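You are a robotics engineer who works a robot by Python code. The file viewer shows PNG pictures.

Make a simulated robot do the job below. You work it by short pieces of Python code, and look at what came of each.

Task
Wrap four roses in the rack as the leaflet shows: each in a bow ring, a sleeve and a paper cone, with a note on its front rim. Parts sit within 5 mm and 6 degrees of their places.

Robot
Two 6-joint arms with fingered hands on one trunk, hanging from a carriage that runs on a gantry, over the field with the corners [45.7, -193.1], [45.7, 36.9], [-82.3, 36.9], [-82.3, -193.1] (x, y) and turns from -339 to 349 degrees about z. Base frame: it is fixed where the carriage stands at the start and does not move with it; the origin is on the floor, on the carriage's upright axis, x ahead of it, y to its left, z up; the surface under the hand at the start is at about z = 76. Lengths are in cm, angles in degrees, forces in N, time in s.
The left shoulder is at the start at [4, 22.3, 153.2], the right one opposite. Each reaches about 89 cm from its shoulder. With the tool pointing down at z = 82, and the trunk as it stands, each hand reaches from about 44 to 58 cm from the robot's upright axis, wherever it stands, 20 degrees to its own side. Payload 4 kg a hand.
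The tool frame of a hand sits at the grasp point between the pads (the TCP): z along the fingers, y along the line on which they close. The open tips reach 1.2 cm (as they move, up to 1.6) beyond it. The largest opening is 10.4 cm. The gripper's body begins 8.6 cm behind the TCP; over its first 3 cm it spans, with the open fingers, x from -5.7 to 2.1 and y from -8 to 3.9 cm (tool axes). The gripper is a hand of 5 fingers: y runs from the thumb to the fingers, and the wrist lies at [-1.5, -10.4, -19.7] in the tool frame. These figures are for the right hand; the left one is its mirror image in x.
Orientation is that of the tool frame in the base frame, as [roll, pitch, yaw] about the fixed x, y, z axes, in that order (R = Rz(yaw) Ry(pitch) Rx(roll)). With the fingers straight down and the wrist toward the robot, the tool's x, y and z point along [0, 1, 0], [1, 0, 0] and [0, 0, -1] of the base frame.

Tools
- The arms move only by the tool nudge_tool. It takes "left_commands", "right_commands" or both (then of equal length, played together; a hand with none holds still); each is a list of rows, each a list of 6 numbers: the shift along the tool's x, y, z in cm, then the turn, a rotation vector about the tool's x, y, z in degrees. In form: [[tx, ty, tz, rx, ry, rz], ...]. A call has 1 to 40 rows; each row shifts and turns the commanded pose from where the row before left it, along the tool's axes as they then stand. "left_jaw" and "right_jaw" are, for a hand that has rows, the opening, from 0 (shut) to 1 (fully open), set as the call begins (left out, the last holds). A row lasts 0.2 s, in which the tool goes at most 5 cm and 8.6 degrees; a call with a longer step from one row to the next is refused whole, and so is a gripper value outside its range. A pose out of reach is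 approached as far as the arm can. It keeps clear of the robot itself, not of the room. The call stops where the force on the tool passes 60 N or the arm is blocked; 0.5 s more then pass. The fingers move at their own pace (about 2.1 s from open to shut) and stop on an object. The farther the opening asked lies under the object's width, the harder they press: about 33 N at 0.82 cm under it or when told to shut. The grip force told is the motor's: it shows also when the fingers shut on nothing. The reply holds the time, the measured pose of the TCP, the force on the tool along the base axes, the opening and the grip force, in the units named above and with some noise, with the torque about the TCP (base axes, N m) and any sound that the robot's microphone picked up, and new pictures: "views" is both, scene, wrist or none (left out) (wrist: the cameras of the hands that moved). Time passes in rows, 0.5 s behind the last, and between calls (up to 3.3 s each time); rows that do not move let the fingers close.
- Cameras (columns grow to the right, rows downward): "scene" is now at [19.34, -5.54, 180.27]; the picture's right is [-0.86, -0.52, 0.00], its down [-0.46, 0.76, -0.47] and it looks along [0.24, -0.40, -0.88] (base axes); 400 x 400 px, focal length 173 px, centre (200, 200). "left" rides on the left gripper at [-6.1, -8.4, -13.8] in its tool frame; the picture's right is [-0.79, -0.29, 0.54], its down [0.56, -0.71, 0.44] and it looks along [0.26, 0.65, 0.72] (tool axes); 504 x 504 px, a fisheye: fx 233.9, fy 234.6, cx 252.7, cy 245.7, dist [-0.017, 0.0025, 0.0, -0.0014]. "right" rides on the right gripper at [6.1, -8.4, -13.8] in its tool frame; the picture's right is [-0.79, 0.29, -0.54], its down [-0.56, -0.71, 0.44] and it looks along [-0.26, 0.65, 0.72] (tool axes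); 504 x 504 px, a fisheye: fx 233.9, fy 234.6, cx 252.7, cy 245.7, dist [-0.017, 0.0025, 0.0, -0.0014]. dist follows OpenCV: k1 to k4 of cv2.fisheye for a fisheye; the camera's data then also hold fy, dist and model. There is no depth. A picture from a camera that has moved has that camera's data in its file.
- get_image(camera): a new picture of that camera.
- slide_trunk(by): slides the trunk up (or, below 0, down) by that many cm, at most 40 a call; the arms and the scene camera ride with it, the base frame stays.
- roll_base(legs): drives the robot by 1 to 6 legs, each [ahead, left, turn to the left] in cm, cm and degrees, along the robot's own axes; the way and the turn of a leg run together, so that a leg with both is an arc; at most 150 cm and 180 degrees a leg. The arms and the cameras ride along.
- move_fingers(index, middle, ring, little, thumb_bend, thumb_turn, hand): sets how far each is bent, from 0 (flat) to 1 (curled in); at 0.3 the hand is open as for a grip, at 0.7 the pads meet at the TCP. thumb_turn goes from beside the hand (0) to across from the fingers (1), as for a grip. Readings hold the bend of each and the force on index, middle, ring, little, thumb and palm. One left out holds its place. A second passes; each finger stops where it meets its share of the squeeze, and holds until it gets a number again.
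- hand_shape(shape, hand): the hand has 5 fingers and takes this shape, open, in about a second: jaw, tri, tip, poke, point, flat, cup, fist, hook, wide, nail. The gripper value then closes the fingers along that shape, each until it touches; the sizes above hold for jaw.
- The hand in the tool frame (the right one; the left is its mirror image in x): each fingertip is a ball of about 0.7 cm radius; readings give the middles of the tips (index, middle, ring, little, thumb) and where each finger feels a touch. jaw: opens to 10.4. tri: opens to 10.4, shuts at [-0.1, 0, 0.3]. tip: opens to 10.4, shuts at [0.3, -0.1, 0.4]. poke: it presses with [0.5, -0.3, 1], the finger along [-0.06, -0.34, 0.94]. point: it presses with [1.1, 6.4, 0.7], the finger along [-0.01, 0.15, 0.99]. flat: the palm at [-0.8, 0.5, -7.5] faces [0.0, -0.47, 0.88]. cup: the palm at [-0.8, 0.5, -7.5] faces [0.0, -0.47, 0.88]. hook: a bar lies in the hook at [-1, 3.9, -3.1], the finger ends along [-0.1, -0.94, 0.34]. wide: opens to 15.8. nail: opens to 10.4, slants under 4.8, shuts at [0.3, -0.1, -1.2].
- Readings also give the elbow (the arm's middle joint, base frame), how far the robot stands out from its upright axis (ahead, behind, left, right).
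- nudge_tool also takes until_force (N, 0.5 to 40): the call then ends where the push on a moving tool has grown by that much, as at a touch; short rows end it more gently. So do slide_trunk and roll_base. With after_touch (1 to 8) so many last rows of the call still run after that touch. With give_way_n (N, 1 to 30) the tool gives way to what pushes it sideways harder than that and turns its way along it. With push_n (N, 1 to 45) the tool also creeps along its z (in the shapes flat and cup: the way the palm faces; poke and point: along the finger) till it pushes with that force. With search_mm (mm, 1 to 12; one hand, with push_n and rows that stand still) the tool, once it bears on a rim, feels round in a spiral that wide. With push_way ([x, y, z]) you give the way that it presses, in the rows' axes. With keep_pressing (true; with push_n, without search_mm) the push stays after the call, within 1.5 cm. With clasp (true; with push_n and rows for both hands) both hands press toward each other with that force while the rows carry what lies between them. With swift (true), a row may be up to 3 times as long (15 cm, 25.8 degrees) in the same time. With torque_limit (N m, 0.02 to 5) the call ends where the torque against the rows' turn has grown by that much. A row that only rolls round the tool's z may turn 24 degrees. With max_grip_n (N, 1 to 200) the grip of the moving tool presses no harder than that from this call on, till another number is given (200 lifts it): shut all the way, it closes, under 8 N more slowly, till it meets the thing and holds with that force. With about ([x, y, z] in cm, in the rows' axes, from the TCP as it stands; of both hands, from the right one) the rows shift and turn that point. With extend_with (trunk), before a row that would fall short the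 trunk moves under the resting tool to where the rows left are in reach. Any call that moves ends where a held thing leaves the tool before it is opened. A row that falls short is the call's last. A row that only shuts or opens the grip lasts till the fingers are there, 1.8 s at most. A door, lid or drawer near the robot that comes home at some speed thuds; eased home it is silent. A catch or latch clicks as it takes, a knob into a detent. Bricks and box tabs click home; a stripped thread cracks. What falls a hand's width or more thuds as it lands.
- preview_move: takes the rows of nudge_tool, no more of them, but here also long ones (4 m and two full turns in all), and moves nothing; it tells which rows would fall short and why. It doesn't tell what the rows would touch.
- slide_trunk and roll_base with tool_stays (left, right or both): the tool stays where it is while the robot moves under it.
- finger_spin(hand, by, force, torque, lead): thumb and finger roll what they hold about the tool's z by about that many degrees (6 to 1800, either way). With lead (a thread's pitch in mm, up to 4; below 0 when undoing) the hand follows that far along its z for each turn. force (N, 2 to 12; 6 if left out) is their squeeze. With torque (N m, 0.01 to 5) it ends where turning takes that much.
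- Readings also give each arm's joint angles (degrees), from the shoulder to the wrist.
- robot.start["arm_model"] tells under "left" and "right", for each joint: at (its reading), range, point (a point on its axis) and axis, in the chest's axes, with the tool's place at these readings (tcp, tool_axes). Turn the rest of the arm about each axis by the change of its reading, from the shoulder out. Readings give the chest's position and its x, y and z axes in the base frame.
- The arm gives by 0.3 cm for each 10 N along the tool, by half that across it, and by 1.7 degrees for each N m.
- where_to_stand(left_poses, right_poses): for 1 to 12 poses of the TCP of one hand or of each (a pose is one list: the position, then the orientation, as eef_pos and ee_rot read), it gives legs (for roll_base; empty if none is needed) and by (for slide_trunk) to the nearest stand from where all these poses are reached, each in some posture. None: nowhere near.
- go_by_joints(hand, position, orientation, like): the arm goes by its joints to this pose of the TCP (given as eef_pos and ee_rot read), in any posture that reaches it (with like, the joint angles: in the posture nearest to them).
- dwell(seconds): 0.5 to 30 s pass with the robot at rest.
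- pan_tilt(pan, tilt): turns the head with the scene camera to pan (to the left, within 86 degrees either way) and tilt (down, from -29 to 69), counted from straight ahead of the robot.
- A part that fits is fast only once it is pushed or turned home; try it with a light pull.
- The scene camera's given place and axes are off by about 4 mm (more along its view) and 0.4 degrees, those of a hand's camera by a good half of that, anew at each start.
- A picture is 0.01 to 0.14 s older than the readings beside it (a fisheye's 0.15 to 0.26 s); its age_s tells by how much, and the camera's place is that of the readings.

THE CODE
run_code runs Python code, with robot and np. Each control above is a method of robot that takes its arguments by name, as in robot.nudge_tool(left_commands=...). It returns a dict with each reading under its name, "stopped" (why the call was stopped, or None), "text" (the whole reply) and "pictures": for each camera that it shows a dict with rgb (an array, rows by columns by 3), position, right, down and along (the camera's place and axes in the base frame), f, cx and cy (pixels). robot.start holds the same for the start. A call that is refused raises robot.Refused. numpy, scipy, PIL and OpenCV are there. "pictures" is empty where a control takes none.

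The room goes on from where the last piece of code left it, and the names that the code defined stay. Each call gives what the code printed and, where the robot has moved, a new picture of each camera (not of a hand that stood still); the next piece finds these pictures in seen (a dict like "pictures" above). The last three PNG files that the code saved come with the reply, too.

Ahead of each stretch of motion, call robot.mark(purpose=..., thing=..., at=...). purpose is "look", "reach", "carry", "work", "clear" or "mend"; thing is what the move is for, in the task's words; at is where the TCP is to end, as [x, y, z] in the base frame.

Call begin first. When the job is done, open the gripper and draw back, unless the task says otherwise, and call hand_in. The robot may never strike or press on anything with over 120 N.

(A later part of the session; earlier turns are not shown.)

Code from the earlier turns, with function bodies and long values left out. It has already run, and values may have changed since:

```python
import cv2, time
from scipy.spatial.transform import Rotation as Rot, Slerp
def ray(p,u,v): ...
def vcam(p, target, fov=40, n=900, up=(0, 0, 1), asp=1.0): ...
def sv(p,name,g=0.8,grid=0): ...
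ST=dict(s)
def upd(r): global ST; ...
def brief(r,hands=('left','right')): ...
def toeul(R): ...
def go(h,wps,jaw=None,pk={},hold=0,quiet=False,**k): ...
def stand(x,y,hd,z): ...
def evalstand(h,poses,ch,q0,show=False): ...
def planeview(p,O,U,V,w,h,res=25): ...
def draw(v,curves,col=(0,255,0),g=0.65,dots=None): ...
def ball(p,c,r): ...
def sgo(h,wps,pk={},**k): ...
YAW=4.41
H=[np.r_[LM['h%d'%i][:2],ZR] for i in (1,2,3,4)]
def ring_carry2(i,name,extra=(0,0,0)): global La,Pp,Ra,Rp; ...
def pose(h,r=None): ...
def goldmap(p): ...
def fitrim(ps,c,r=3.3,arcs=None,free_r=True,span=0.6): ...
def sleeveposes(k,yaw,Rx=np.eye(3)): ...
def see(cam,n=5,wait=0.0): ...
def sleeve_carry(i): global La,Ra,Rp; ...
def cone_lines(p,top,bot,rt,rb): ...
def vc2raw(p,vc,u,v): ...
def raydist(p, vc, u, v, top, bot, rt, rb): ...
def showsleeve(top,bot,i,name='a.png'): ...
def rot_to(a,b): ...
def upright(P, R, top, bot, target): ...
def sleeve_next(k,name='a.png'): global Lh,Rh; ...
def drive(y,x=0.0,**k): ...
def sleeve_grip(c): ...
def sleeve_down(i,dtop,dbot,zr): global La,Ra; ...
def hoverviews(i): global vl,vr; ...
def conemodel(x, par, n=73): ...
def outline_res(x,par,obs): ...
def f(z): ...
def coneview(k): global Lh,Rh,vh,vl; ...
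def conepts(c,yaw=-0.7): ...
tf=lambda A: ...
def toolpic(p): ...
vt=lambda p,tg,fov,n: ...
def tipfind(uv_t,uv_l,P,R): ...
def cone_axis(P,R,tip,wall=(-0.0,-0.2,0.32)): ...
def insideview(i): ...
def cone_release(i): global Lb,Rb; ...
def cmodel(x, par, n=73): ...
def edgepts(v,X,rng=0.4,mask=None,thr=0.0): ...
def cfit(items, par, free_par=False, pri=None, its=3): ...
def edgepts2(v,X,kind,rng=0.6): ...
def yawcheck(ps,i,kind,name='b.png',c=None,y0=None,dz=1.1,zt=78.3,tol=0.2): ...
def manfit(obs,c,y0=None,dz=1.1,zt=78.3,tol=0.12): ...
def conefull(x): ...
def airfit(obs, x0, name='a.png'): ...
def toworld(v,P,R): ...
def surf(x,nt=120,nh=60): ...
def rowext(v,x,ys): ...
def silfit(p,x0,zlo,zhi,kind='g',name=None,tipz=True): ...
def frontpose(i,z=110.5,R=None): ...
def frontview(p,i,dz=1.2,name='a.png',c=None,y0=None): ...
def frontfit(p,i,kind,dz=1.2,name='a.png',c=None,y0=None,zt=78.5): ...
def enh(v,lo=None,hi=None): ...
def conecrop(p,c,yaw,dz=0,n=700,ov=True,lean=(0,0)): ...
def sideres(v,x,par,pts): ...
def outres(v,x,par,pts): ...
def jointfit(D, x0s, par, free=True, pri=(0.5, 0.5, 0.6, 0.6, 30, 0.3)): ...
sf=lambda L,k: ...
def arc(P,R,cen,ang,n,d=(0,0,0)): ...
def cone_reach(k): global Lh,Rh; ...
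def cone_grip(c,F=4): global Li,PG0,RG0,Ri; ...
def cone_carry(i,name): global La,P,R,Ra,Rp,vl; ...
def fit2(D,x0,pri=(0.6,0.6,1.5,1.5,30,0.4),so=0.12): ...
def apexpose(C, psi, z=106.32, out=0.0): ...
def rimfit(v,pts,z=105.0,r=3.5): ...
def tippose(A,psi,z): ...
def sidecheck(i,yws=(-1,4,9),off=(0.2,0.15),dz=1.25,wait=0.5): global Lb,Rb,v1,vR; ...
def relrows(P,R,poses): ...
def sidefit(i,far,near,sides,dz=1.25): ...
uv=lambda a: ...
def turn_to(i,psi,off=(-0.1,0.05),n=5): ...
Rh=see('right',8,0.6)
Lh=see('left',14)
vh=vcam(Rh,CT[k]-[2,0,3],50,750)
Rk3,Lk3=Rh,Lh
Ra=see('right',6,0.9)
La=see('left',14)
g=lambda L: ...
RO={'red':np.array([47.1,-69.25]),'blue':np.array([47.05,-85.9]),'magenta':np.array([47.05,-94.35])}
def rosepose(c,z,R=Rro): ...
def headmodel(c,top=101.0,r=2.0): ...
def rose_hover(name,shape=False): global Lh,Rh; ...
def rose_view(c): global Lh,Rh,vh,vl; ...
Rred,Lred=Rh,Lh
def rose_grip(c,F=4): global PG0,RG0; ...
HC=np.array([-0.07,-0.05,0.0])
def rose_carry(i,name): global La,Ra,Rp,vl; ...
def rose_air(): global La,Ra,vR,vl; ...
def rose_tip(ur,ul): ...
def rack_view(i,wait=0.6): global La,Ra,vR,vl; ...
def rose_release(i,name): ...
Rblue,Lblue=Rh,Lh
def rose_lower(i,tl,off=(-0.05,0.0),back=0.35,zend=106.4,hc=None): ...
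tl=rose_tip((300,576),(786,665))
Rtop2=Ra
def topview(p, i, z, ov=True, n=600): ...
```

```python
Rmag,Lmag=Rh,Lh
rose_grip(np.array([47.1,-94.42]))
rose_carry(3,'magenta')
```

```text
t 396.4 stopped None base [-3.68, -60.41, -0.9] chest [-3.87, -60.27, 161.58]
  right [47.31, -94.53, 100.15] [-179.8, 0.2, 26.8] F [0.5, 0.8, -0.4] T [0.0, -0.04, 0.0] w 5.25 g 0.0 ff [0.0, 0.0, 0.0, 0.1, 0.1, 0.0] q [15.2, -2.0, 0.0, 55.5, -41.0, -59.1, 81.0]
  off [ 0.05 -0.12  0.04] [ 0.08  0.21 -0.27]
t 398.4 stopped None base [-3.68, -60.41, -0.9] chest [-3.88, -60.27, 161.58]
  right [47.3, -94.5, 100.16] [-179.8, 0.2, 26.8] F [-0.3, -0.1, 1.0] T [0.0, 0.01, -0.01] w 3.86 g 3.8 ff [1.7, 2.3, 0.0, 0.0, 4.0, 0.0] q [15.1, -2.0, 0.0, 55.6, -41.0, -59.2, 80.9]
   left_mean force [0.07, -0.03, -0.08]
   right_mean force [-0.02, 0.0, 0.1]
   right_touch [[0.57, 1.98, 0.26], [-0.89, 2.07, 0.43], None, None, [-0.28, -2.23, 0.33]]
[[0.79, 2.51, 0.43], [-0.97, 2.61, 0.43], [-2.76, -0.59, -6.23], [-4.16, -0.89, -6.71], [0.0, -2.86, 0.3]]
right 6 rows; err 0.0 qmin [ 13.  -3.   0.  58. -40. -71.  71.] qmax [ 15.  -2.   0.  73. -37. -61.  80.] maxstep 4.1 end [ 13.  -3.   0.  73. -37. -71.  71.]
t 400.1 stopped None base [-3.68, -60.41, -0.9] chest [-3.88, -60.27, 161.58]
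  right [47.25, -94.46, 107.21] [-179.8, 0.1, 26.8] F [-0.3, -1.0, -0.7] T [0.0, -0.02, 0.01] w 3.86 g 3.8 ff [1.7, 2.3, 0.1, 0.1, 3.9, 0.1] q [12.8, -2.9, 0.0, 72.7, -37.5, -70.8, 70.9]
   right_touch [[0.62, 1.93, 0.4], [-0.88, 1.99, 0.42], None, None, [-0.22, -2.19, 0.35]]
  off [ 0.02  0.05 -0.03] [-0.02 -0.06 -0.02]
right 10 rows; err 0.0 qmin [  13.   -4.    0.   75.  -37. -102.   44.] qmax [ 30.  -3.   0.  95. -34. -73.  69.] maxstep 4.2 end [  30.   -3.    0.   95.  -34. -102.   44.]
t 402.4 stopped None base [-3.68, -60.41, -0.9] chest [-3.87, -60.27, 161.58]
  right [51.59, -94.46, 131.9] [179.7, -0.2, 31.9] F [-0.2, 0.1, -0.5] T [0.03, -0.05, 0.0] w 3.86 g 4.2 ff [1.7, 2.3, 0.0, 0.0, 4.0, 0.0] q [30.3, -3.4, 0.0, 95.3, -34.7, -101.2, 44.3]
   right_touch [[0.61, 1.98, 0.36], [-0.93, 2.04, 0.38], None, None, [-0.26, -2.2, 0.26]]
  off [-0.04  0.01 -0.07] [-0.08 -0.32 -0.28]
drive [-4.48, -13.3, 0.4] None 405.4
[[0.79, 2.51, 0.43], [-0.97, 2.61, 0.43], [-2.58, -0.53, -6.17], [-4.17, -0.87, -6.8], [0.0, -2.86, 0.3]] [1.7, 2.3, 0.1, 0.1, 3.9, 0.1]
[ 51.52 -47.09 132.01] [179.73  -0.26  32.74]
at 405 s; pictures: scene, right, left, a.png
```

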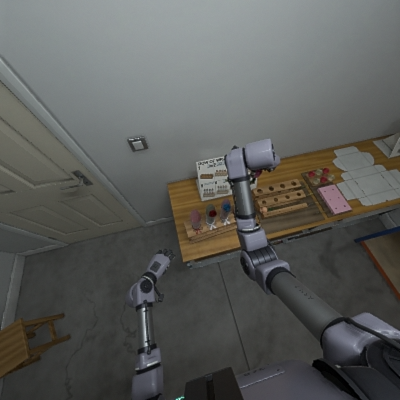

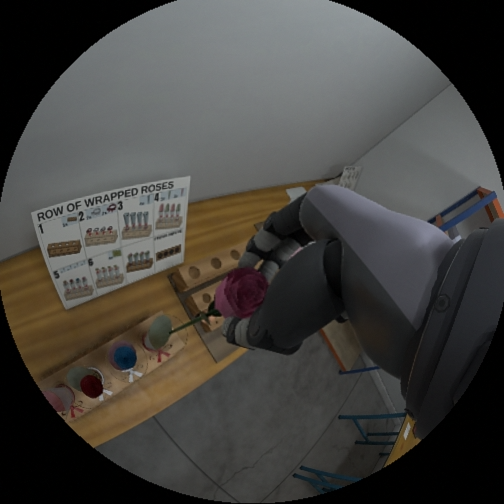

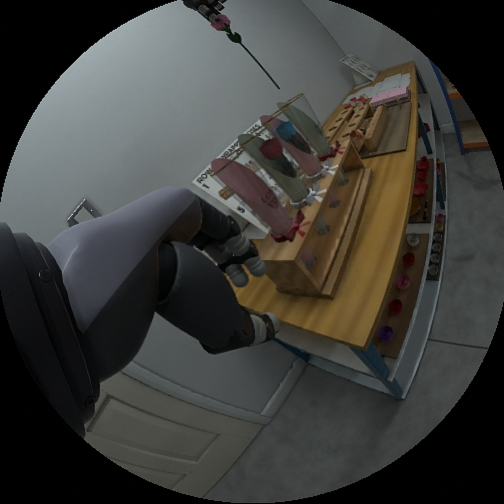

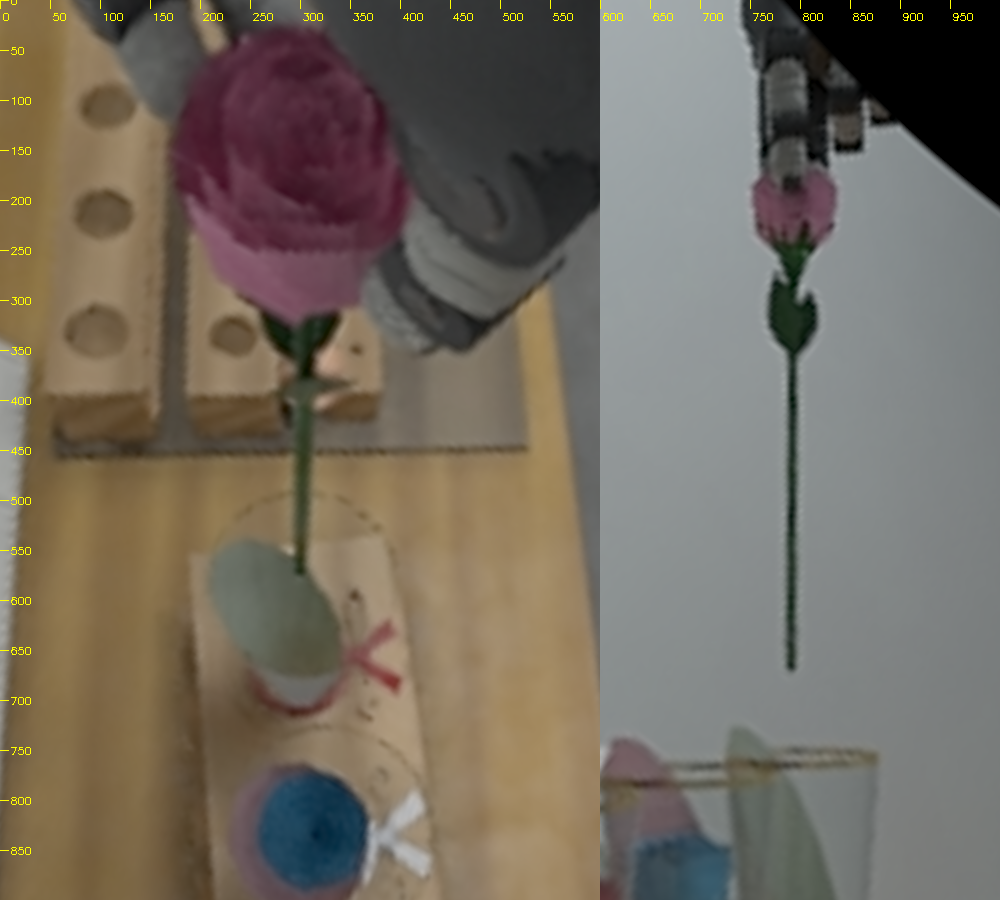

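```python
tl=rose_tip((300,573),(791,670))
rose_lower(3,tl,zend=106.35)
Rtop3=Ra
P,R=pose('right');c=P+R@HC;print('head over hole',c[:2]-H[3][:2])
assert np.linalg.norm(c[:2]-H[3][:2]-[0.3,0])<0.3
rose_release(3,'magenta')
sv(np.hstack([topview(Rtop3,2,102.0),topview(Ra,3,102.0)]),'b.png',1,60)
```

```text
tip [ 51.66 -46.86 108.8 ] [ 51.52 -46.96 108.83] miss 0.17 tool [-0.03 -0.18 23.14]
[ 52.03 -47.73 131.  ] [-179.9     0.87   32.75]
right 11 rows; err 0.0 qmin [  21.   -3.    0.   68.  -35. -100.   45.] qmax [ 31.  -2.   0.  93. -33. -71.  64.] maxstep 3.8 end [ 21.  -2.   0.  68. -35. -71.  64.]
t 408.6 stopped None base [-4.48, -13.25, 0.4] chest [-4.59, -13.63, 161.6]
  right [52.0, -47.81, 110.4] [-179.9, 0.7, 32.7] F [0.1, -0.6, 0.1] T [0.03, 0.03, 0.04] w 3.86 g 4.1 ff [1.7, 2.1, 0.0, 0.0, 3.8, 0.0] q [20.3, -1.5, 0.0, 68.6, -34.4, -71.1, 63.7]
   right_touch [[0.66, 1.98, 0.29], [-0.87, 2.0, 0.39], None, None, [-0.2, -2.17, 0.34]]
  off [-0.04 -0.1  -0.05] [ 0.05 -0.1  -0.06]
t 410.8 stopped None base [-4.48, -13.25, 0.4] chest [-4.59, -13.63, 161.6]
  right [52.09, -47.59, 106.32] [-179.9, 0.7, 32.7] F [-0.2, 0.6, 0.6] T [0.01, -0.02, -0.03] w 3.86 g 3.6 ff [1.8, 2.3, 0.1, 0.1, 3.8, 0.1] q [21.1, -1.4, 0.0, 59.4, -36.2, -64.3, 68.9]
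   right_touch [[0.64, 1.99, 0.28], [-0.9, 1.97, 0.43], None, None, [-0.25, -2.23, 0.32]]
  off [0.04 0.05 0.01] [ 0.04 -0.06 -0.02]
[[  2.45  -1.62 105.91]
 [  1.02  -2.65 105.94]
 [ -1.11   2.47 106.06]]
head over hole [0.35 0.07]
t 413.3 stopped None base [-4.48, -13.25, 0.4] chest [-4.59, -13.63, 161.6]
  right [51.94, -47.64, 108.89] [-179.9, 0.7, 32.7] F [0.4, 0.2, 0.1] T [-0.01, 0.04, -0.01] w 4.76 g 0.0 ff [0.0, 0.0, 0.1, 0.1, 0.1, 0.1] q [20.5, -1.5, 0.0, 65.3, -35.1, -68.6, 65.6]
[]
[[  2.57  -2.03 108.56]
 [  1.17  -3.08 108.53]
 [ -1.47   2.76 108.61]]
at 413 s; pictures: scene, right, a.png, b.png
```

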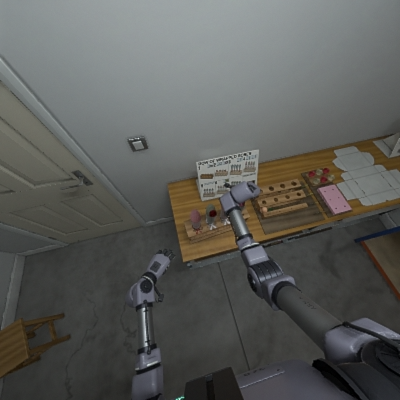

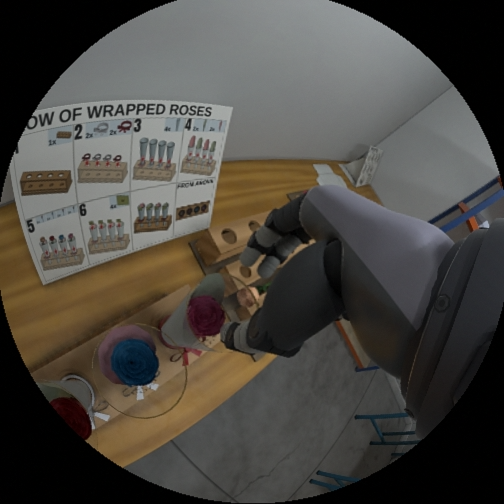

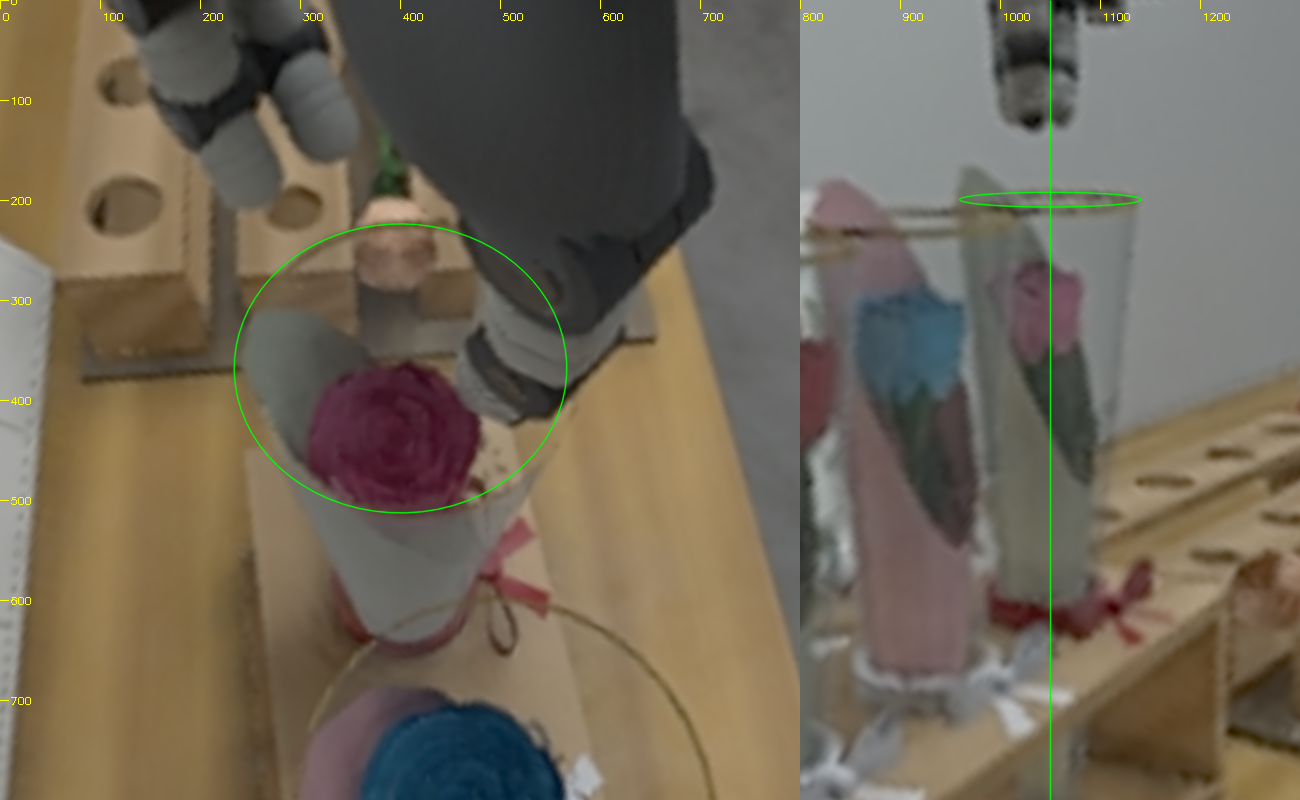

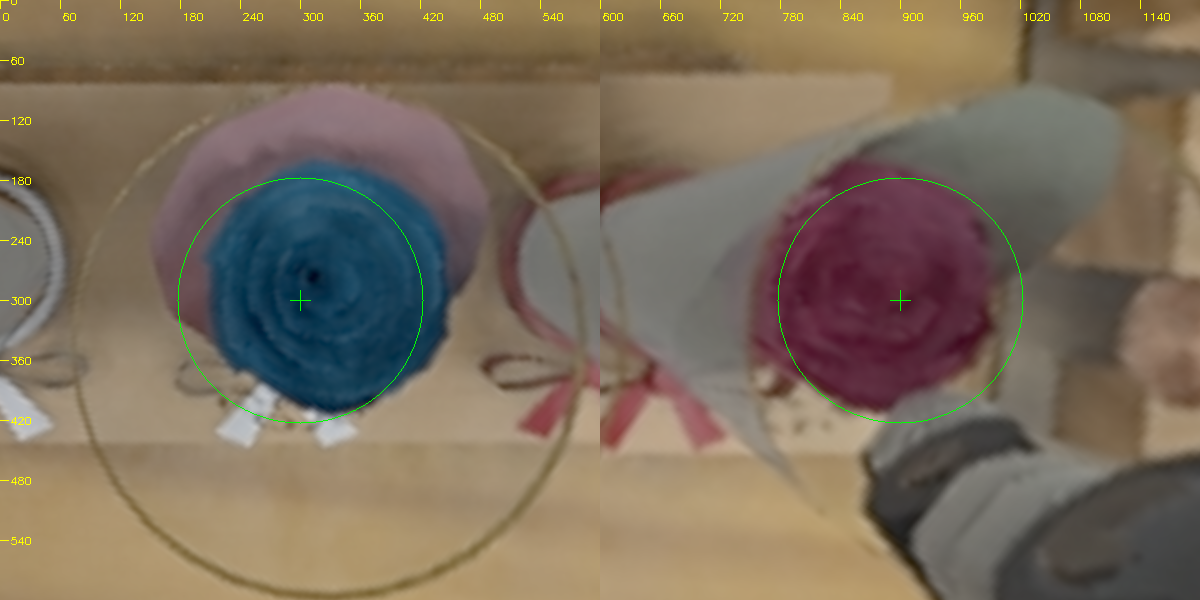

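```python
R4rose,L4rose=Ra,La
PV=[vcam(p,[49.8,-71,83],f,600) for p,f in ((Rred,30),(Rblue,30),(Lmag,30),(Lblue,26))]
def bb(v): return draw(enh(v),[],g=1)
sv(np.vstack([np.hstack([bb(PV[0]),bb(PV[1])]),np.hstack([bb(PV[2]),bb(PV[3])])]),'a.png',1,50)
for p in (Rred,Rblue,Rmag,Lmag,Lblue,Lk3): print(p['position'])
PV2=[vcam(p,[49.5,-83,78],f,600) for p,f in ((Rmag,30),(Rblue,30))]
sv(np.hstack([bb(v) for v in PV2]),'b.png',1,50)
```

```text
[ 48.75 -59.31 117.61]
[ 48.69 -75.83 117.55]
[ 48.54 -84.18 117.52]
[ 19.45 -46.74 109.82]
[ 19.13 -37.57 109.73]
[ 22.28 -50.43 109.74]
at 413 s; pictures: a.png, b.png
```

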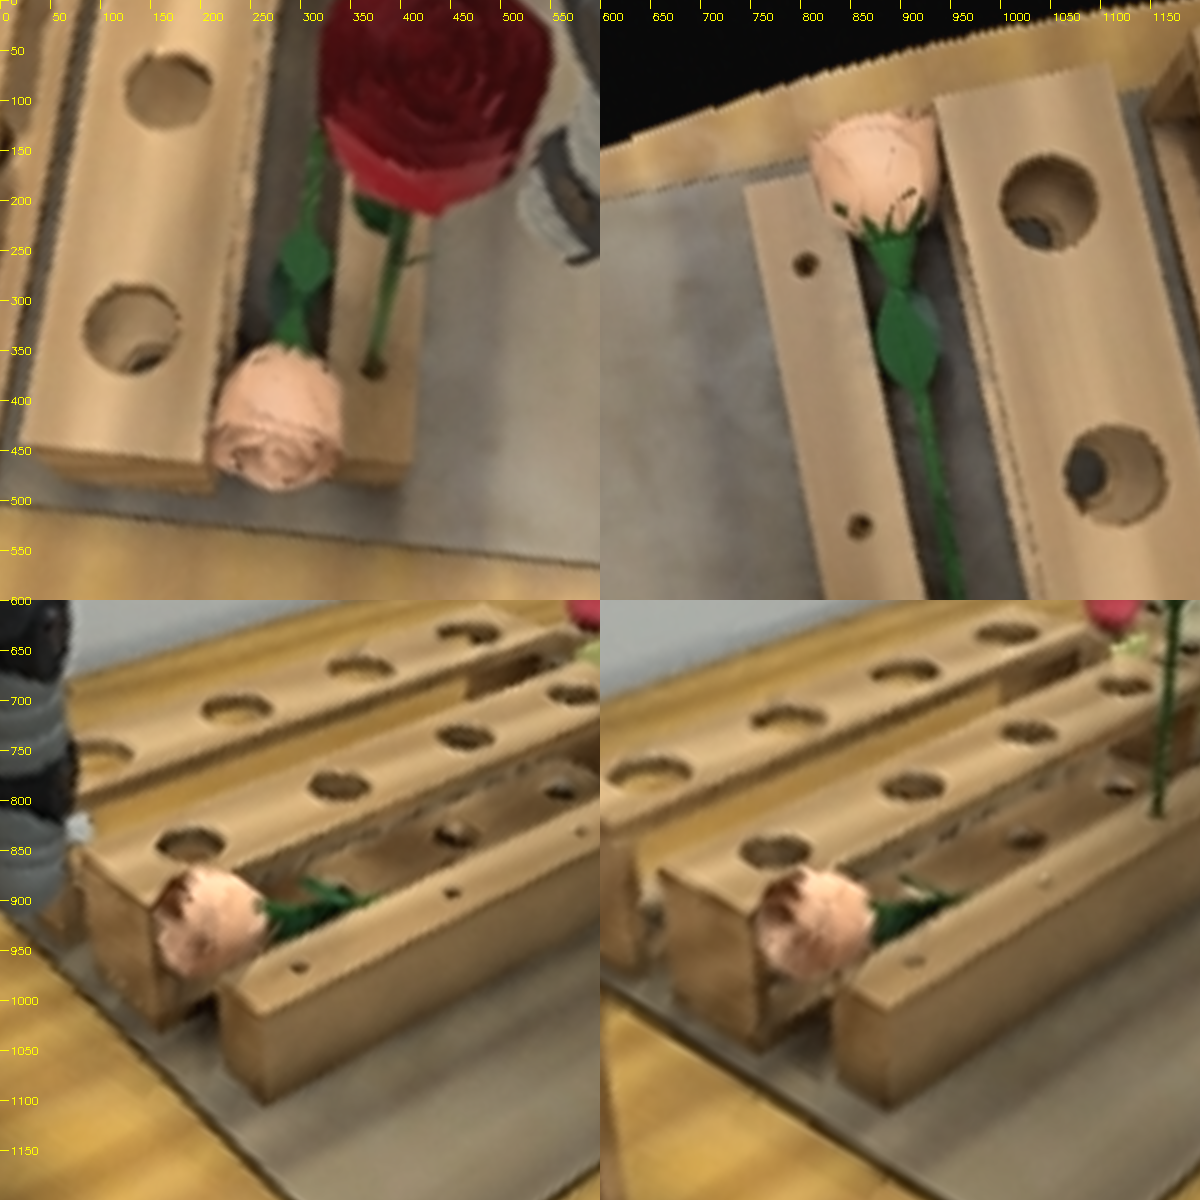

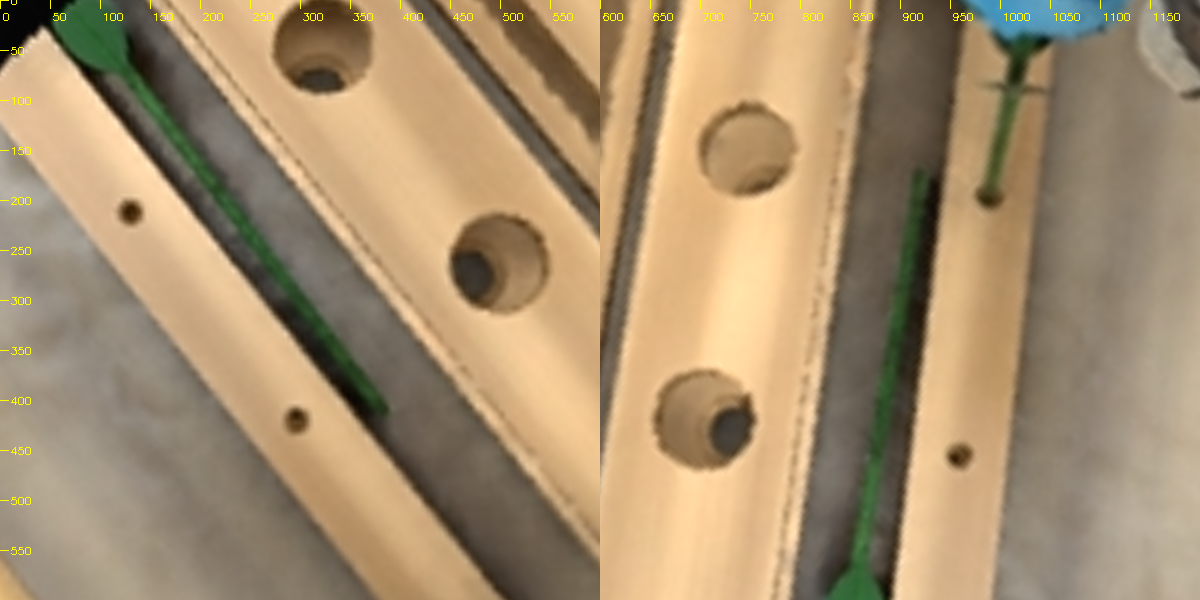

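```python
def tri_(obs):
    A=np.zeros((3,3));b=np.zeros(3);rs=[]
    for v,u in obs:
        d=ray(v,*u);M=np.eye(3)-np.outer(d,d);A+=M;b+=M@v['position'];rs.append((M,v['position']))
    X=np.linalg.solve(A,b);return X,np.array([np.linalg.norm(M@(X-o)) for M,o in rs]).round(2)
def onz(v,u,z): d=ray(v,*u);return v['position']+d*(z-v['position'][2])/d[2]
print('calyx',tri_([(PV[0],(290,348)),(PV[1],(287,236)),(PV[2],(262,322)),(PV[3],(273,325))]))
print('leafbase',tri_([(PV[0],(308,225)),(PV[1],(318,388)),(PV[2],(362,301))]))
print('tip',onz(PV2[0],(381,412),77.1),onz(PV2[1],(321,170),77.1))
print('headc',tri_([(PV[0],(279,415)),(PV[1],(275,172)),(PV[2],(211,322)),(PV[3],(217,323))]))
print('stand FL',tri_([(PV[0],(208,462)),(PV[1],(335,98)),(PV[2],(150,308)),(PV[3],(153,310))]))
print('block FL',tri_([(PV[0],(412,462)),(PV[1],(145,186)),(PV[2],(265,412)),(PV[3],(283,407))]))
print('block BL',tri_([(PV[2],(218,380)),(PV[3],(235,375)),(PV[1],(235,170))]))
print('stand edge',onz(PV[1],(420,520),84),onz(PV[0],(255,100),84),'block edge',onz(PV[1],(310,520),82),onz(PV[0],(340,250),82))
```

```text
calyx (array([ 49.84, -69.15,  82.74]), array([0.3 , 0.27, 0.12, 0.23]))
leafbase (array([ 49.67, -74.02,  81.83]), array([0.18, 0.31, 0.31]))
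tip [ 49.23 -87.94  77.1 ] [ 49.29 -88.18  77.1 ]
headc (array([ 50.1 , -66.86,  83.6 ]), array([0.13, 0.22, 0.15, 0.17]))
stand FL (array([ 52.16, -65.21,  84.  ]), array([0.1 , 0.09, 0.15, 0.11]))
block FL (array([ 45.83, -66.08,  82.14]), array([0.11, 0.08, 0.06, 0.22]))
block BL (array([ 48.75, -66.14,  82.  ]), array([0.22, 0.19, 0.07]))
stand edge [ 51.74 -78.31  84.  ] [ 51.92 -77.62  84.  ] block edge [ 48.58 -77.69  82.  ] [ 48.63 -73.25  82.  ]
at 413 s; pictures: none, as the robot has not moved
```

```python
nz=lambda v:np.array(v,float)/np.linalg.norm(v)
PT=np.array([49.26,-88.06,77.1]);PA=nz(np.array([50.1,-66.86,83.6])-PT)
def peach_pose(beta=42,phi=21,s=22.8,up=0.3,PT=PT,PA=PA):
    ex=nz(np.cross(PA,[0,0,1]));n=np.cross(ex,PA)
    u=np.cos(np.radians(phi))*ex+np.sin(np.radians(phi))*n;w=np.cross(u,PA)   # w: up, across
    C=PT+s*PA+up*w
    g=np.radians(90-17-beta)      # angle between the fingers and the stem
    zt=-np.cos(g)*PA-np.sin(g)*w
    th=np.array([0.0,-2.75,0.3]);fi=np.array([0.8,2.65,0.42]);ul=nz(fi-th);zl=nz(np.array([0,0,1.])-ul*ul[2])
    R=np.c_[u,zt,np.cross(u,zt)]@np.c_[ul,zl,np.cross(ul,zl)].T
    return C-R@((th+fi)/2),R,C,u,n
HP=np.array([[6.1,-8.4,-13.8],[2.4,4.5,-5],[2.4,3.9,-9],[2.4,2,-13],[2.4,-8,-10],[-5.8,3.9,-9],[-5.8,3,-5],[-5.8,-1,-6],[2,-3,-17],[-1.5,-10.4,-19.7]])
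for beta in (35,42,48):
    P,R,C,u,n=peach_pose(beta);print('beta',beta,P,toeul(R));print((HP@R.T+P).round(1).tolist())
P,R,C,u,n=peach_pose(42)
def upr(R,u,az):
    return np.c_[np.r_[uv(az),0],[0,0,1],np.cross(np.r_[uv(az),0],[0,0,1])]@np.c_[u,PA,np.cross(u,PA)].T@R
Ru=upr(R,u,-12);print(toeul(Ru),Ru[:,2]);Cl=R.T@(C-P)
print((HP@Ru.T+np.array([49.9,-20.9,107])-Ru@Cl).round(1).tolist())
sl=Slerp([0,1],Rot.from_matrix([R,Ru])) if 'Slerp' in globals() else None;print(sl)
for cz in (146,152,156):
  for bx in (-4,-10,-16):
    for by in (-28,-36,-44):
        ch=stand(bx,by,0,cz)
        poses=[(P+[0,0,8],R),(P,R),(P+[0,-3,18],sl(0.5).as_matrix()),(np.array([50,-72,131.5]),Ru),(np.array([50,-72,107]),Ru)]
        m,Q=evalstand('right',poses,ch,[15,0,0,60,-20,-50,30])
        print(cz,bx,by,round(m,1),Q[1].round(),Q[3].round(),Q[4].round())
```

```text
beta 35 [ 49.8  -66.46  84.53] [150.76  27.69  59.75]
[[42.2, -51.5, 88.7], [53.7, -62.7, 89.2], [52.3, -60.2, 92.1], [49.8, -57.4, 94.3], [41.7, -56.7, 87.7], [48.6, -66.5, 95.9], [48.7, -68.6, 92.4], [45.0, -67.1, 91.4], [44.4, -54.1, 95.4], [35.8, -53.3, 96.0]]
beta 42 [ 49.8  -66.39  84.54] [147.71  33.72  55.79]
[[42.9, -50.8, 87.1], [53.9, -62.3, 88.7], [52.7, -59.4, 91.3], [50.3, -56.3, 93.2], [42.2, -56.0, 86.7], [48.9, -65.1, 95.8], [48.8, -67.6, 92.6], [45.2, -66.0, 91.5], [45.1, -52.6, 94.1], [36.6, -51.5, 94.6]]
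beta 48 [ 49.81 -66.34  84.55] [144.48  38.72  51.82]
[[43.5, -50.3, 85.7], [54.1, -62.0, 88.3], [53.1, -58.9, 90.5], [50.9, -55.4, 92.2], [42.6, -55.5, 85.8], [49.1, -63.9, 95.7], [48.9, -66.8, 92.7], [45.3, -65.1, 91.5], [45.8, -51.6, 92.7], [37.3, -50.0, 93.3]]
[-176.21  -30.81   68.18] [ 0.13  0.5  -0.86]
[[42.1, -20.6, 122.5], [54.1, -23.5, 112.4], [53.0, -25.3, 115.8], [50.7, -26.7, 119.4], [41.7, -21.8, 117.4], [50.4, -31.9, 111.6], [50.1, -29.6, 108.2], [46.2, -28.7, 109.3], [45.4, -27.3, 122.9], [37.0, -28.9, 123.8]]
<scipy.spatial.transform._rotation.Slerp object at 0x7f75fd044ec0>
146 -4 -28 16.6 [  15.    3.    0.   32. -108.  -44.   99.] [ 23.  63.   0. 111.  69. -77.  52.] [  6.  43.   0.  96.  53. -58.  34.]
146 -4 -36 14.4 [  16.   -4.    0.   29. -111.  -51.   98.] [ 28.  46.   0. 120.  55. -92.  58.] [  6.  31.   0. 105.  39. -65.  39.]
146 -4 -44 3.3 [  21.  -11.    0.   18. -115.  -59.  102.] [  34.   22.    0.  125.   36. -110.   53.] [  7.  15.   0. 110.  25. -73.  37.]
146 -10 -28 -23.1 [  34.    4.    0.    2. -120.  -47.  114.] [ 40.  43.   0.  97.  54. -91.  40.] [ 21.  34.   0.  82.  49. -63.  25.]
146 -10 -36 -25.8 [  34.   -3.    0.    2. -117.  -53.  110.] [ 39.  32.   0. 106.  43. -98.  46.] [ 18.  24.   0.  92.  36. -67.  32.]
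146 -10 -44 -36.5 [  34.  -10.    0.    2. -116.  -58.  107.] [  41.   16.    0.  110.   28. -106.   45.] [ 18.  12.   0.  97.  23. -71.  33.]
146 -16 -28 -59.1 [  38.    4.    0.    2. -118.  -42.  111.] [ 52.  32.   0.  80.  43. -91.  30.] [ 35.  27.   0.  64.  44. -63.  16.]
146 -16 -36 -60.9 [  38.   -2.    0.    2. -116.  -48.  108.] [ 49.  24.   0.  90.  35. -96.  37.] [ 30.  20.   0.  75.  34. -65.  25.]
146 -16 -44 -70.4 [  37.   -9.    0.    2. -114.  -52.  105.] [  48.   12.    0.   95.   23. -100.   39.] [ 28.  10.   0.  81.  22. -67.  29.]
152 -4 -28 -34.7 [  27.    5.    0.    2. -125.  -49.  123.] [ 15.  61.   0. 110.  65. -69.  51.] [  7.  37.   0.  88.  52. -53.  26.]
152 -4 -36 -37.2 [  27.   -2.    0.    2. -122.  -54.  118.] [ 19.  45.   0. 119.  51. -85.  55.] [  5.  26.   0.  97.  38. -58.  32.]
152 -4 -44 -47.4 [  27.   -9.    0.    2. -121.  -59.  115.] [  25.   22.    0.  124.   32. -101.   50.] [  5.  13.   0. 101.  24. -64.  33.]
152 -10 -28 -65.5 [  31.    5.    0.    2. -123.  -44.  119.] [ 32.  43.   0.  96.  53. -83.  39.] [ 21.  30.   0.  73.  49. -56.  18.]
152 -10 -36 -67.2 [  31.   -2.    0.    2. -121.  -49.  115.] [ 32.  31.   0. 105.  42. -91.  44.] [ 17.  22.   0.  83.  36. -59.  26.]
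152 -10 -44 -76.5 [  31.   -8.    0.    2. -119.  -54.  112.] [ 33.  15.   0. 110.  27. -98.  43.] [ 16.  11.   0.  88.  24. -62.  29.]
152 -16 -28 -99.9 [  35.    5.    0.    2. -122.  -40.  117.] [ 45.  32.   0.  79.  44. -85.  29.] [ 37.  25.   0.  52.  46. -55.   8.]
152 -16 -36 -100.8 [  35.   -1.    0.    2. -119.  -45.  113.] [ 42.  23.   0.  89.  35. -89.  35.] [ 30.  18.   0.  66.  35. -57.  19.]
152 -16 -44 -109.0 [  35.   -7.    0.    2. -118.  -49.  110.] [ 42.  12.   0.  95.  23. -93.  37.] [ 27.   9.   0.  72.  23. -58.  25.]
156 -4 -28 -65.1 [  26.    5.    0.    2. -126.  -47.  125.] [ 11.  58.   0. 109.  62. -66.  48.] [  8.  34.   0.  81.  52. -50.  19.]
156 -4 -36 -66.9 [  26.   -1.    0.    2. -124.  -52.  121.] [ 15.  42.   0. 118.  47. -80.  52.] [  5.  24.   0.  90.  38. -54.  27.]
156 -4 -44 -76.2 [  25.   -8.    0.    2. -122.  -56.  117.] [ 20.  21.   0. 122.  30. -95.  48.] [  5.  12.   0.  95.  24. -57.  30.]
156 -10 -28 -95.0 [  30.    5.    0.    2. -125.  -42.  122.] [ 28.  42.   0.  95.  52. -78.  37.] [ 22.  28.   0.  65.  50. -52.  11.]
156 -10 -36 -96.0 [  30.   -1.    0.    2. -122.  -47.  118.] [ 28.  30.   0. 104.  40. -85.  42.] [ 18.  20.   0.  76.  37. -54.  21.]
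156 -10 -44 -104.4 [  29.   -7.    0.    2. -121.  -51.  115.] [ 29.  15.   0. 109.  26. -93.  41.] [ 16.  10.   0.  82.  24. -56.  26.]
156 -16 -28 -128.3 [  33.    6.    0.    2. -124.  -39.  120.] [ 41.  32.   0.  78.  44. -80.  27.] [ 41.  24.   0.  38.  50. -48.  -2.]
156 -16 -36 -128.6 [  33.   -0.    0.    2. -121.  -43.  116.] [ 38.  23.   0.  88.  34. -84.  34.] [ 31.  17.   0.  57.  37. -50.  14.]
156 -16 -44 -136.1 [  33.   -6.    0.    2. -120.  -47.  112.] [ 38.  11.   0.  93.  23. -88.  36.] [ 28.   8.   0.  64.  25. -51.  22.]
at 413 s; pictures: none, as the robot has not moved
```

```python
Pg,Rg,Cg,ug,ng=peach_pose(38)
PL,RL=pose('left');bx,by,hd=ST['robot x, y, heading']
print(evalstand('left',[(PL,RL)],stand(bx,by,hd,143.6),ST['left_joint angles']))
for cz,dz in ((161.6,24),(143.6,6),(143.6,0)):
    print(evalstand('right',[(Pg+[0,-0.5,dz],Rg)],stand(-3,-30,0,cz),[15,0,0,60,-60,-50,70]))
robot.mark(purpose='reach',thing='peach rose',at=Pg.round(1).tolist())
upd(robot.hand_shape(shape='tip',hand='right'))
drive(-30,x=-3)
P,R=pose('right');print(P)
sgo('right',[(Pg+[0,-0.5,24.5],Rg)],jaw=0.56,pk=dict(v=2.5),max_grip_n=200)
Rh=see('right',6,0.5);Lh=see('left',6)
sv(np.hstack([draw(vcam(Lh,[45,-55,105],60,700),[],g=0.7),draw(vcam(Rh,[50,-62,88],60,700),[],g=0.7)]),'a.png',1,100)
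```

```text
(np.float64(4.937283327344693), array([[-21.33, -18.06,   0.  , 131.11,  27.5 , -72.81, -53.91]]))
(np.float64(23.056219563490412), array([[  3.46,   0.06,   0.  ,  65.65, -84.17, -40.91,  67.6 ]]))
(np.float64(23.056219563490412), array([[  3.46,   0.06,   0.  ,  65.65, -84.17, -40.91,  67.6 ]]))
(np.float64(24.68307568854799), array([[  7.74,   1.68,   0.  ,  48.56, -97.92, -40.2 ,  87.37]]))
drive [-2.8, -30.13, 0.3] None 415.9
[ 53.62 -64.38 108.84]
right 10 rows; err 0.0 qmin [  3.  -3.   0.  65. -83. -67.  61.] qmax [ 20.  -0.   0.  67. -37. -41.  66.] maxstep 6.5 end [  3.  -0.   0.  67. -83. -41.  66.]
t 420.6 stopped None base [-3.12, -30.68, 0.4] chest [-3.05, -30.45, 161.67]
  right [49.79, -66.83, 109.12] [149.5, 30.4, 58.1] F [-0.7, 0.0, -0.9] T [0.0, 0.0, 0.01] w 5.78 g 0.1 ff [0.0, 0.0, 0.1, 0.0, 0.0, 0.0] q [3.0, -0.5, 0.0, 67.3, -83.3, -41.6, 65.9]
  off [-0.04  0.04  0.1 ] [-0.06  0.05  0.01]
at 421 s; pictures: scene, right, left, a.png
```

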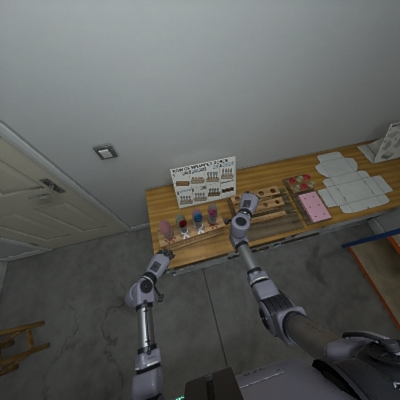

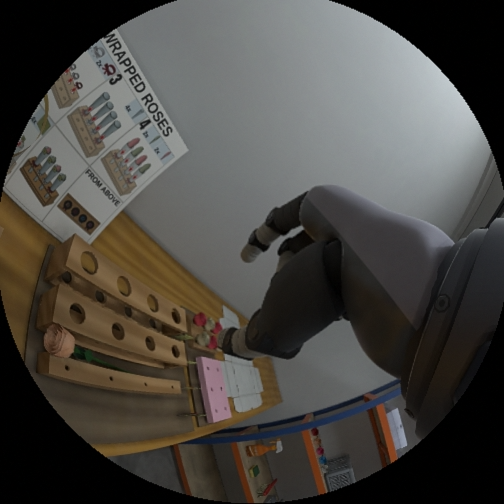

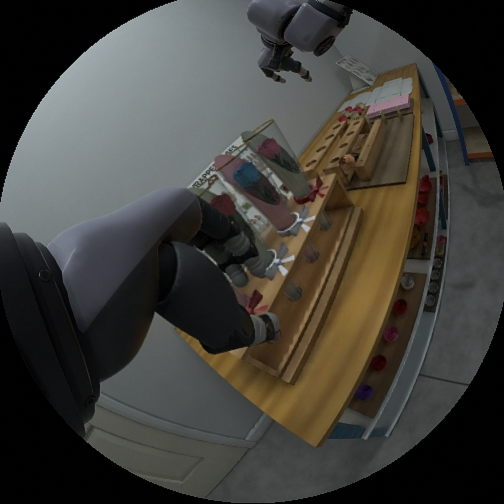

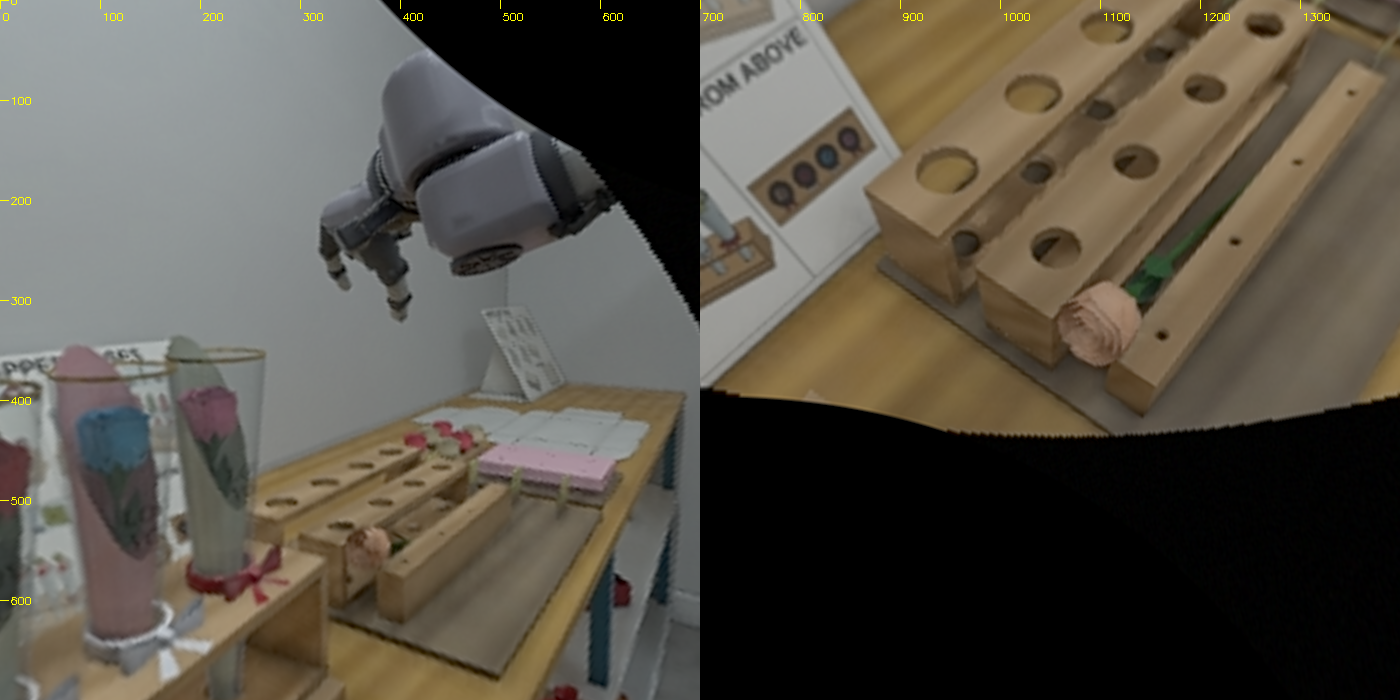

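```python
Rp0,Lp0=Rh,Lh
r=upd(robot.slide_trunk(by=-18.5));brief(r,('right','left'))
def cyl(c,a,s0,s1,r):
    e=nz(np.cross(a,[0,0,1]));f=np.cross(e,a);t=np.linspace(0,2*np.pi,40)[:,None]
    return [c+s*a+r*(np.cos(t)*e+np.sin(t)*f) for s in (s0,s1)]
def peach_view(fov=50):
    global Rh,vh
    Rh=see('right',10,0.6)
    P,R=pose('right');T=np.array(ST['right_fingertips'])@R.T+P;print(P,T[[0,4]])
    vh=vcam(Rh,[50,-67,84],fov,900)
    cur=cyl(PT,PA,21.5,23.7,2.0)+[np.linspace(PT,PT+23.9*PA,8),np.array([[52.16,-65.21,77],[52.16,-65.21,84],[51.9,-80,84]]),np.array([[48.75,-66.14,77],[48.75,-66.14,82],[48.6,-80,82]]),np.array([[48.75,-66.14,82],[45.83,-66.08,82.1]])]
    sv(draw(vh,cur+[ball(vh,T[i],.7) for i in(0,4)],g=0.7),'a.png',1,100)
peach_view()
```

```text
t 423.2 stopped None base [-3.12, -30.68, 0.4] chest [-3.03, -30.35, 143.1]
  right [49.68, -66.83, 90.65] [149.5, 30.4, 58.1] F [0.2, 0.0, 0.0] T [-0.01, 0.0, -0.02] w 5.78 g 0.0 ff [0.0, 0.0, 0.1, 0.1, 0.0, 0.0] q [2.9, -0.5, 0.0, 67.7, -83.0, -41.6, 65.4]
  left [33.3, -20.11, 81.08] [160.5, -0.1, 48.6] F [-0.8, -0.5, -0.2] T [-0.03, 0.01, 0.0] w 3.23 g 0.1 ff [0.0, 0.0, 0.0, 0.0, 0.0, 0.0] q [-18.1, -6.6, 0.0, 97.7, 46.4, -45.2, -69.7]
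[ 49.67 -66.86  90.68] [[ 53.16 -67.27  91.47]
 [ 46.58 -66.19  88.79]]
at 423 s; pictures: scene, right, left, a.png
```

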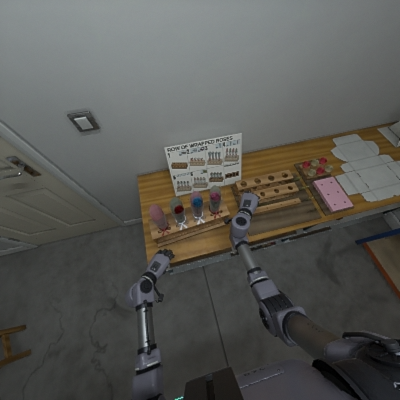

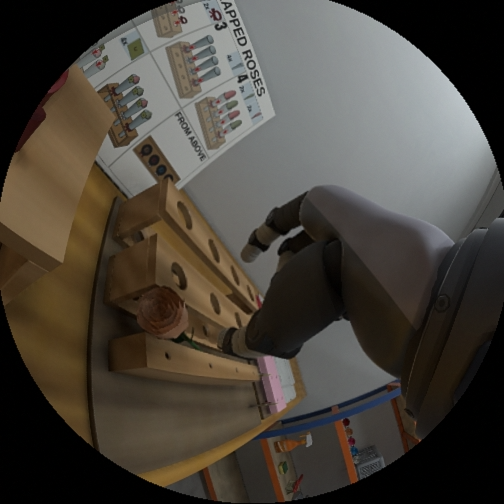

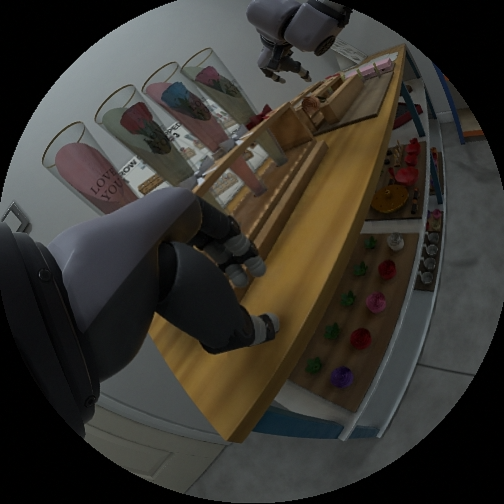

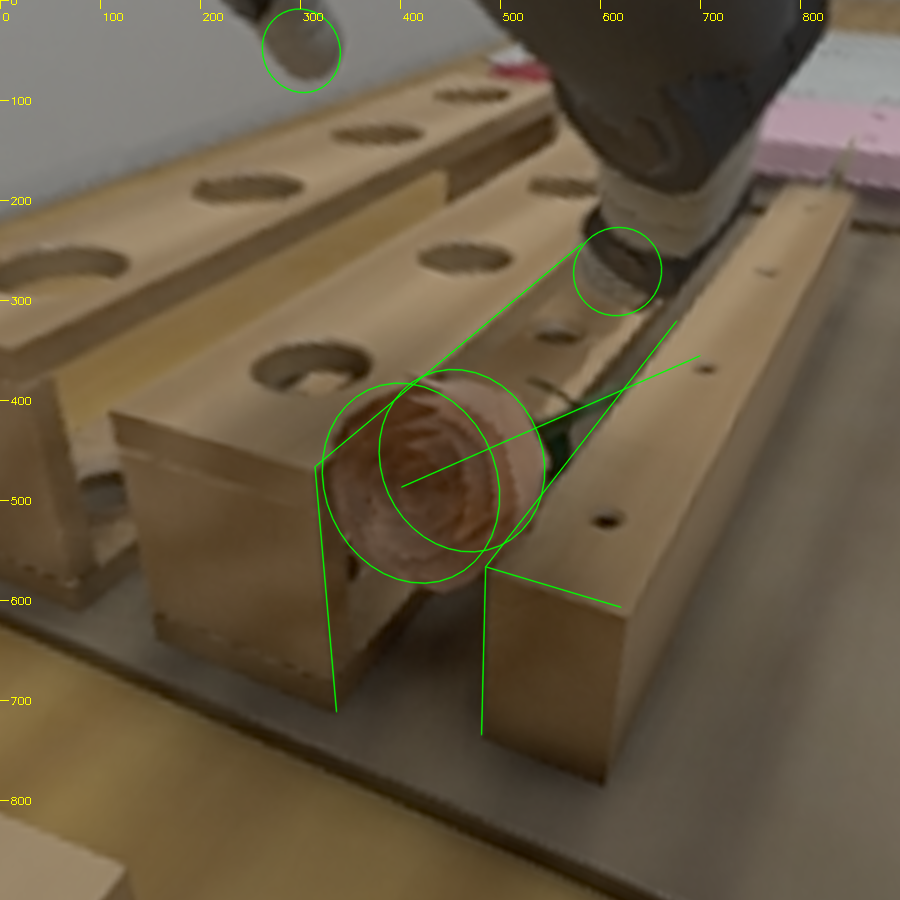

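```python
Rp1,Lp1=Rh,see('left',10)
r=sgo('right',[(Pg+[-0.05,0,1.8],Rg)],jaw=0.5,pk=dict(v=1.6))
r=go('right',[(Pg+[-0.05,0,-0.05],Rg)],pk=dict(v=0.4),until_force=3)
peach_view(45)
```

```text
right 5 rows; err 0.0 qmin [  3.  -0.   0.  56. -93. -41.  67.] qmax [  5.   0.   0.  66. -84. -41.  79.] maxstep 4.3 end [  5.   0.   0.  56. -93. -41.  79.]
t 424.6 stopped None base [-3.12, -30.68, 0.4] chest [-3.08, -30.4, 143.12]
  right [49.84, -66.48, 86.34] [149.5, 30.3, 58.3] F [-0.8, 1.1, 1.1] T [-0.01, 0.03, 0.0] w 5.17 g 0.1 ff [0.0, 0.0, 0.0, 0.1, 0.0, 0.0] q [5.6, 0.3, 0.0, 55.6, -92.9, -40.9, 79.6]
  off [ 0.07 -0.06 -0.  ] [-0.04  0.01  0.08]
t 426.3 stopped None base [-3.12, -30.68, 0.4] chest [-3.08, -30.39, 143.12]
  right [49.77, -66.32, 84.54] [149.5, 30.4, 58.0] F [0.2, -1.0, 1.1] T [-0.01, 0.02, 0.0] w 5.17 g 0.1 ff [0.1, 0.0, 0.0, 0.0, 0.4, 0.0] q [7.2, 0.7, 0.0, 50.2, -97.2, -41.0, 85.5]
   right_touch [None, None, None, None, [0.26, -3.79, 1.22]]
  off [0.   0.06 0.05] [-0.06  0.   -0.1 ]
[ 49.71 -66.38  84.5 ] [[ 52.89 -66.85  85.15]
 [ 46.82 -65.7   82.79]]
at 430 s; pictures: scene, right, a.png
```

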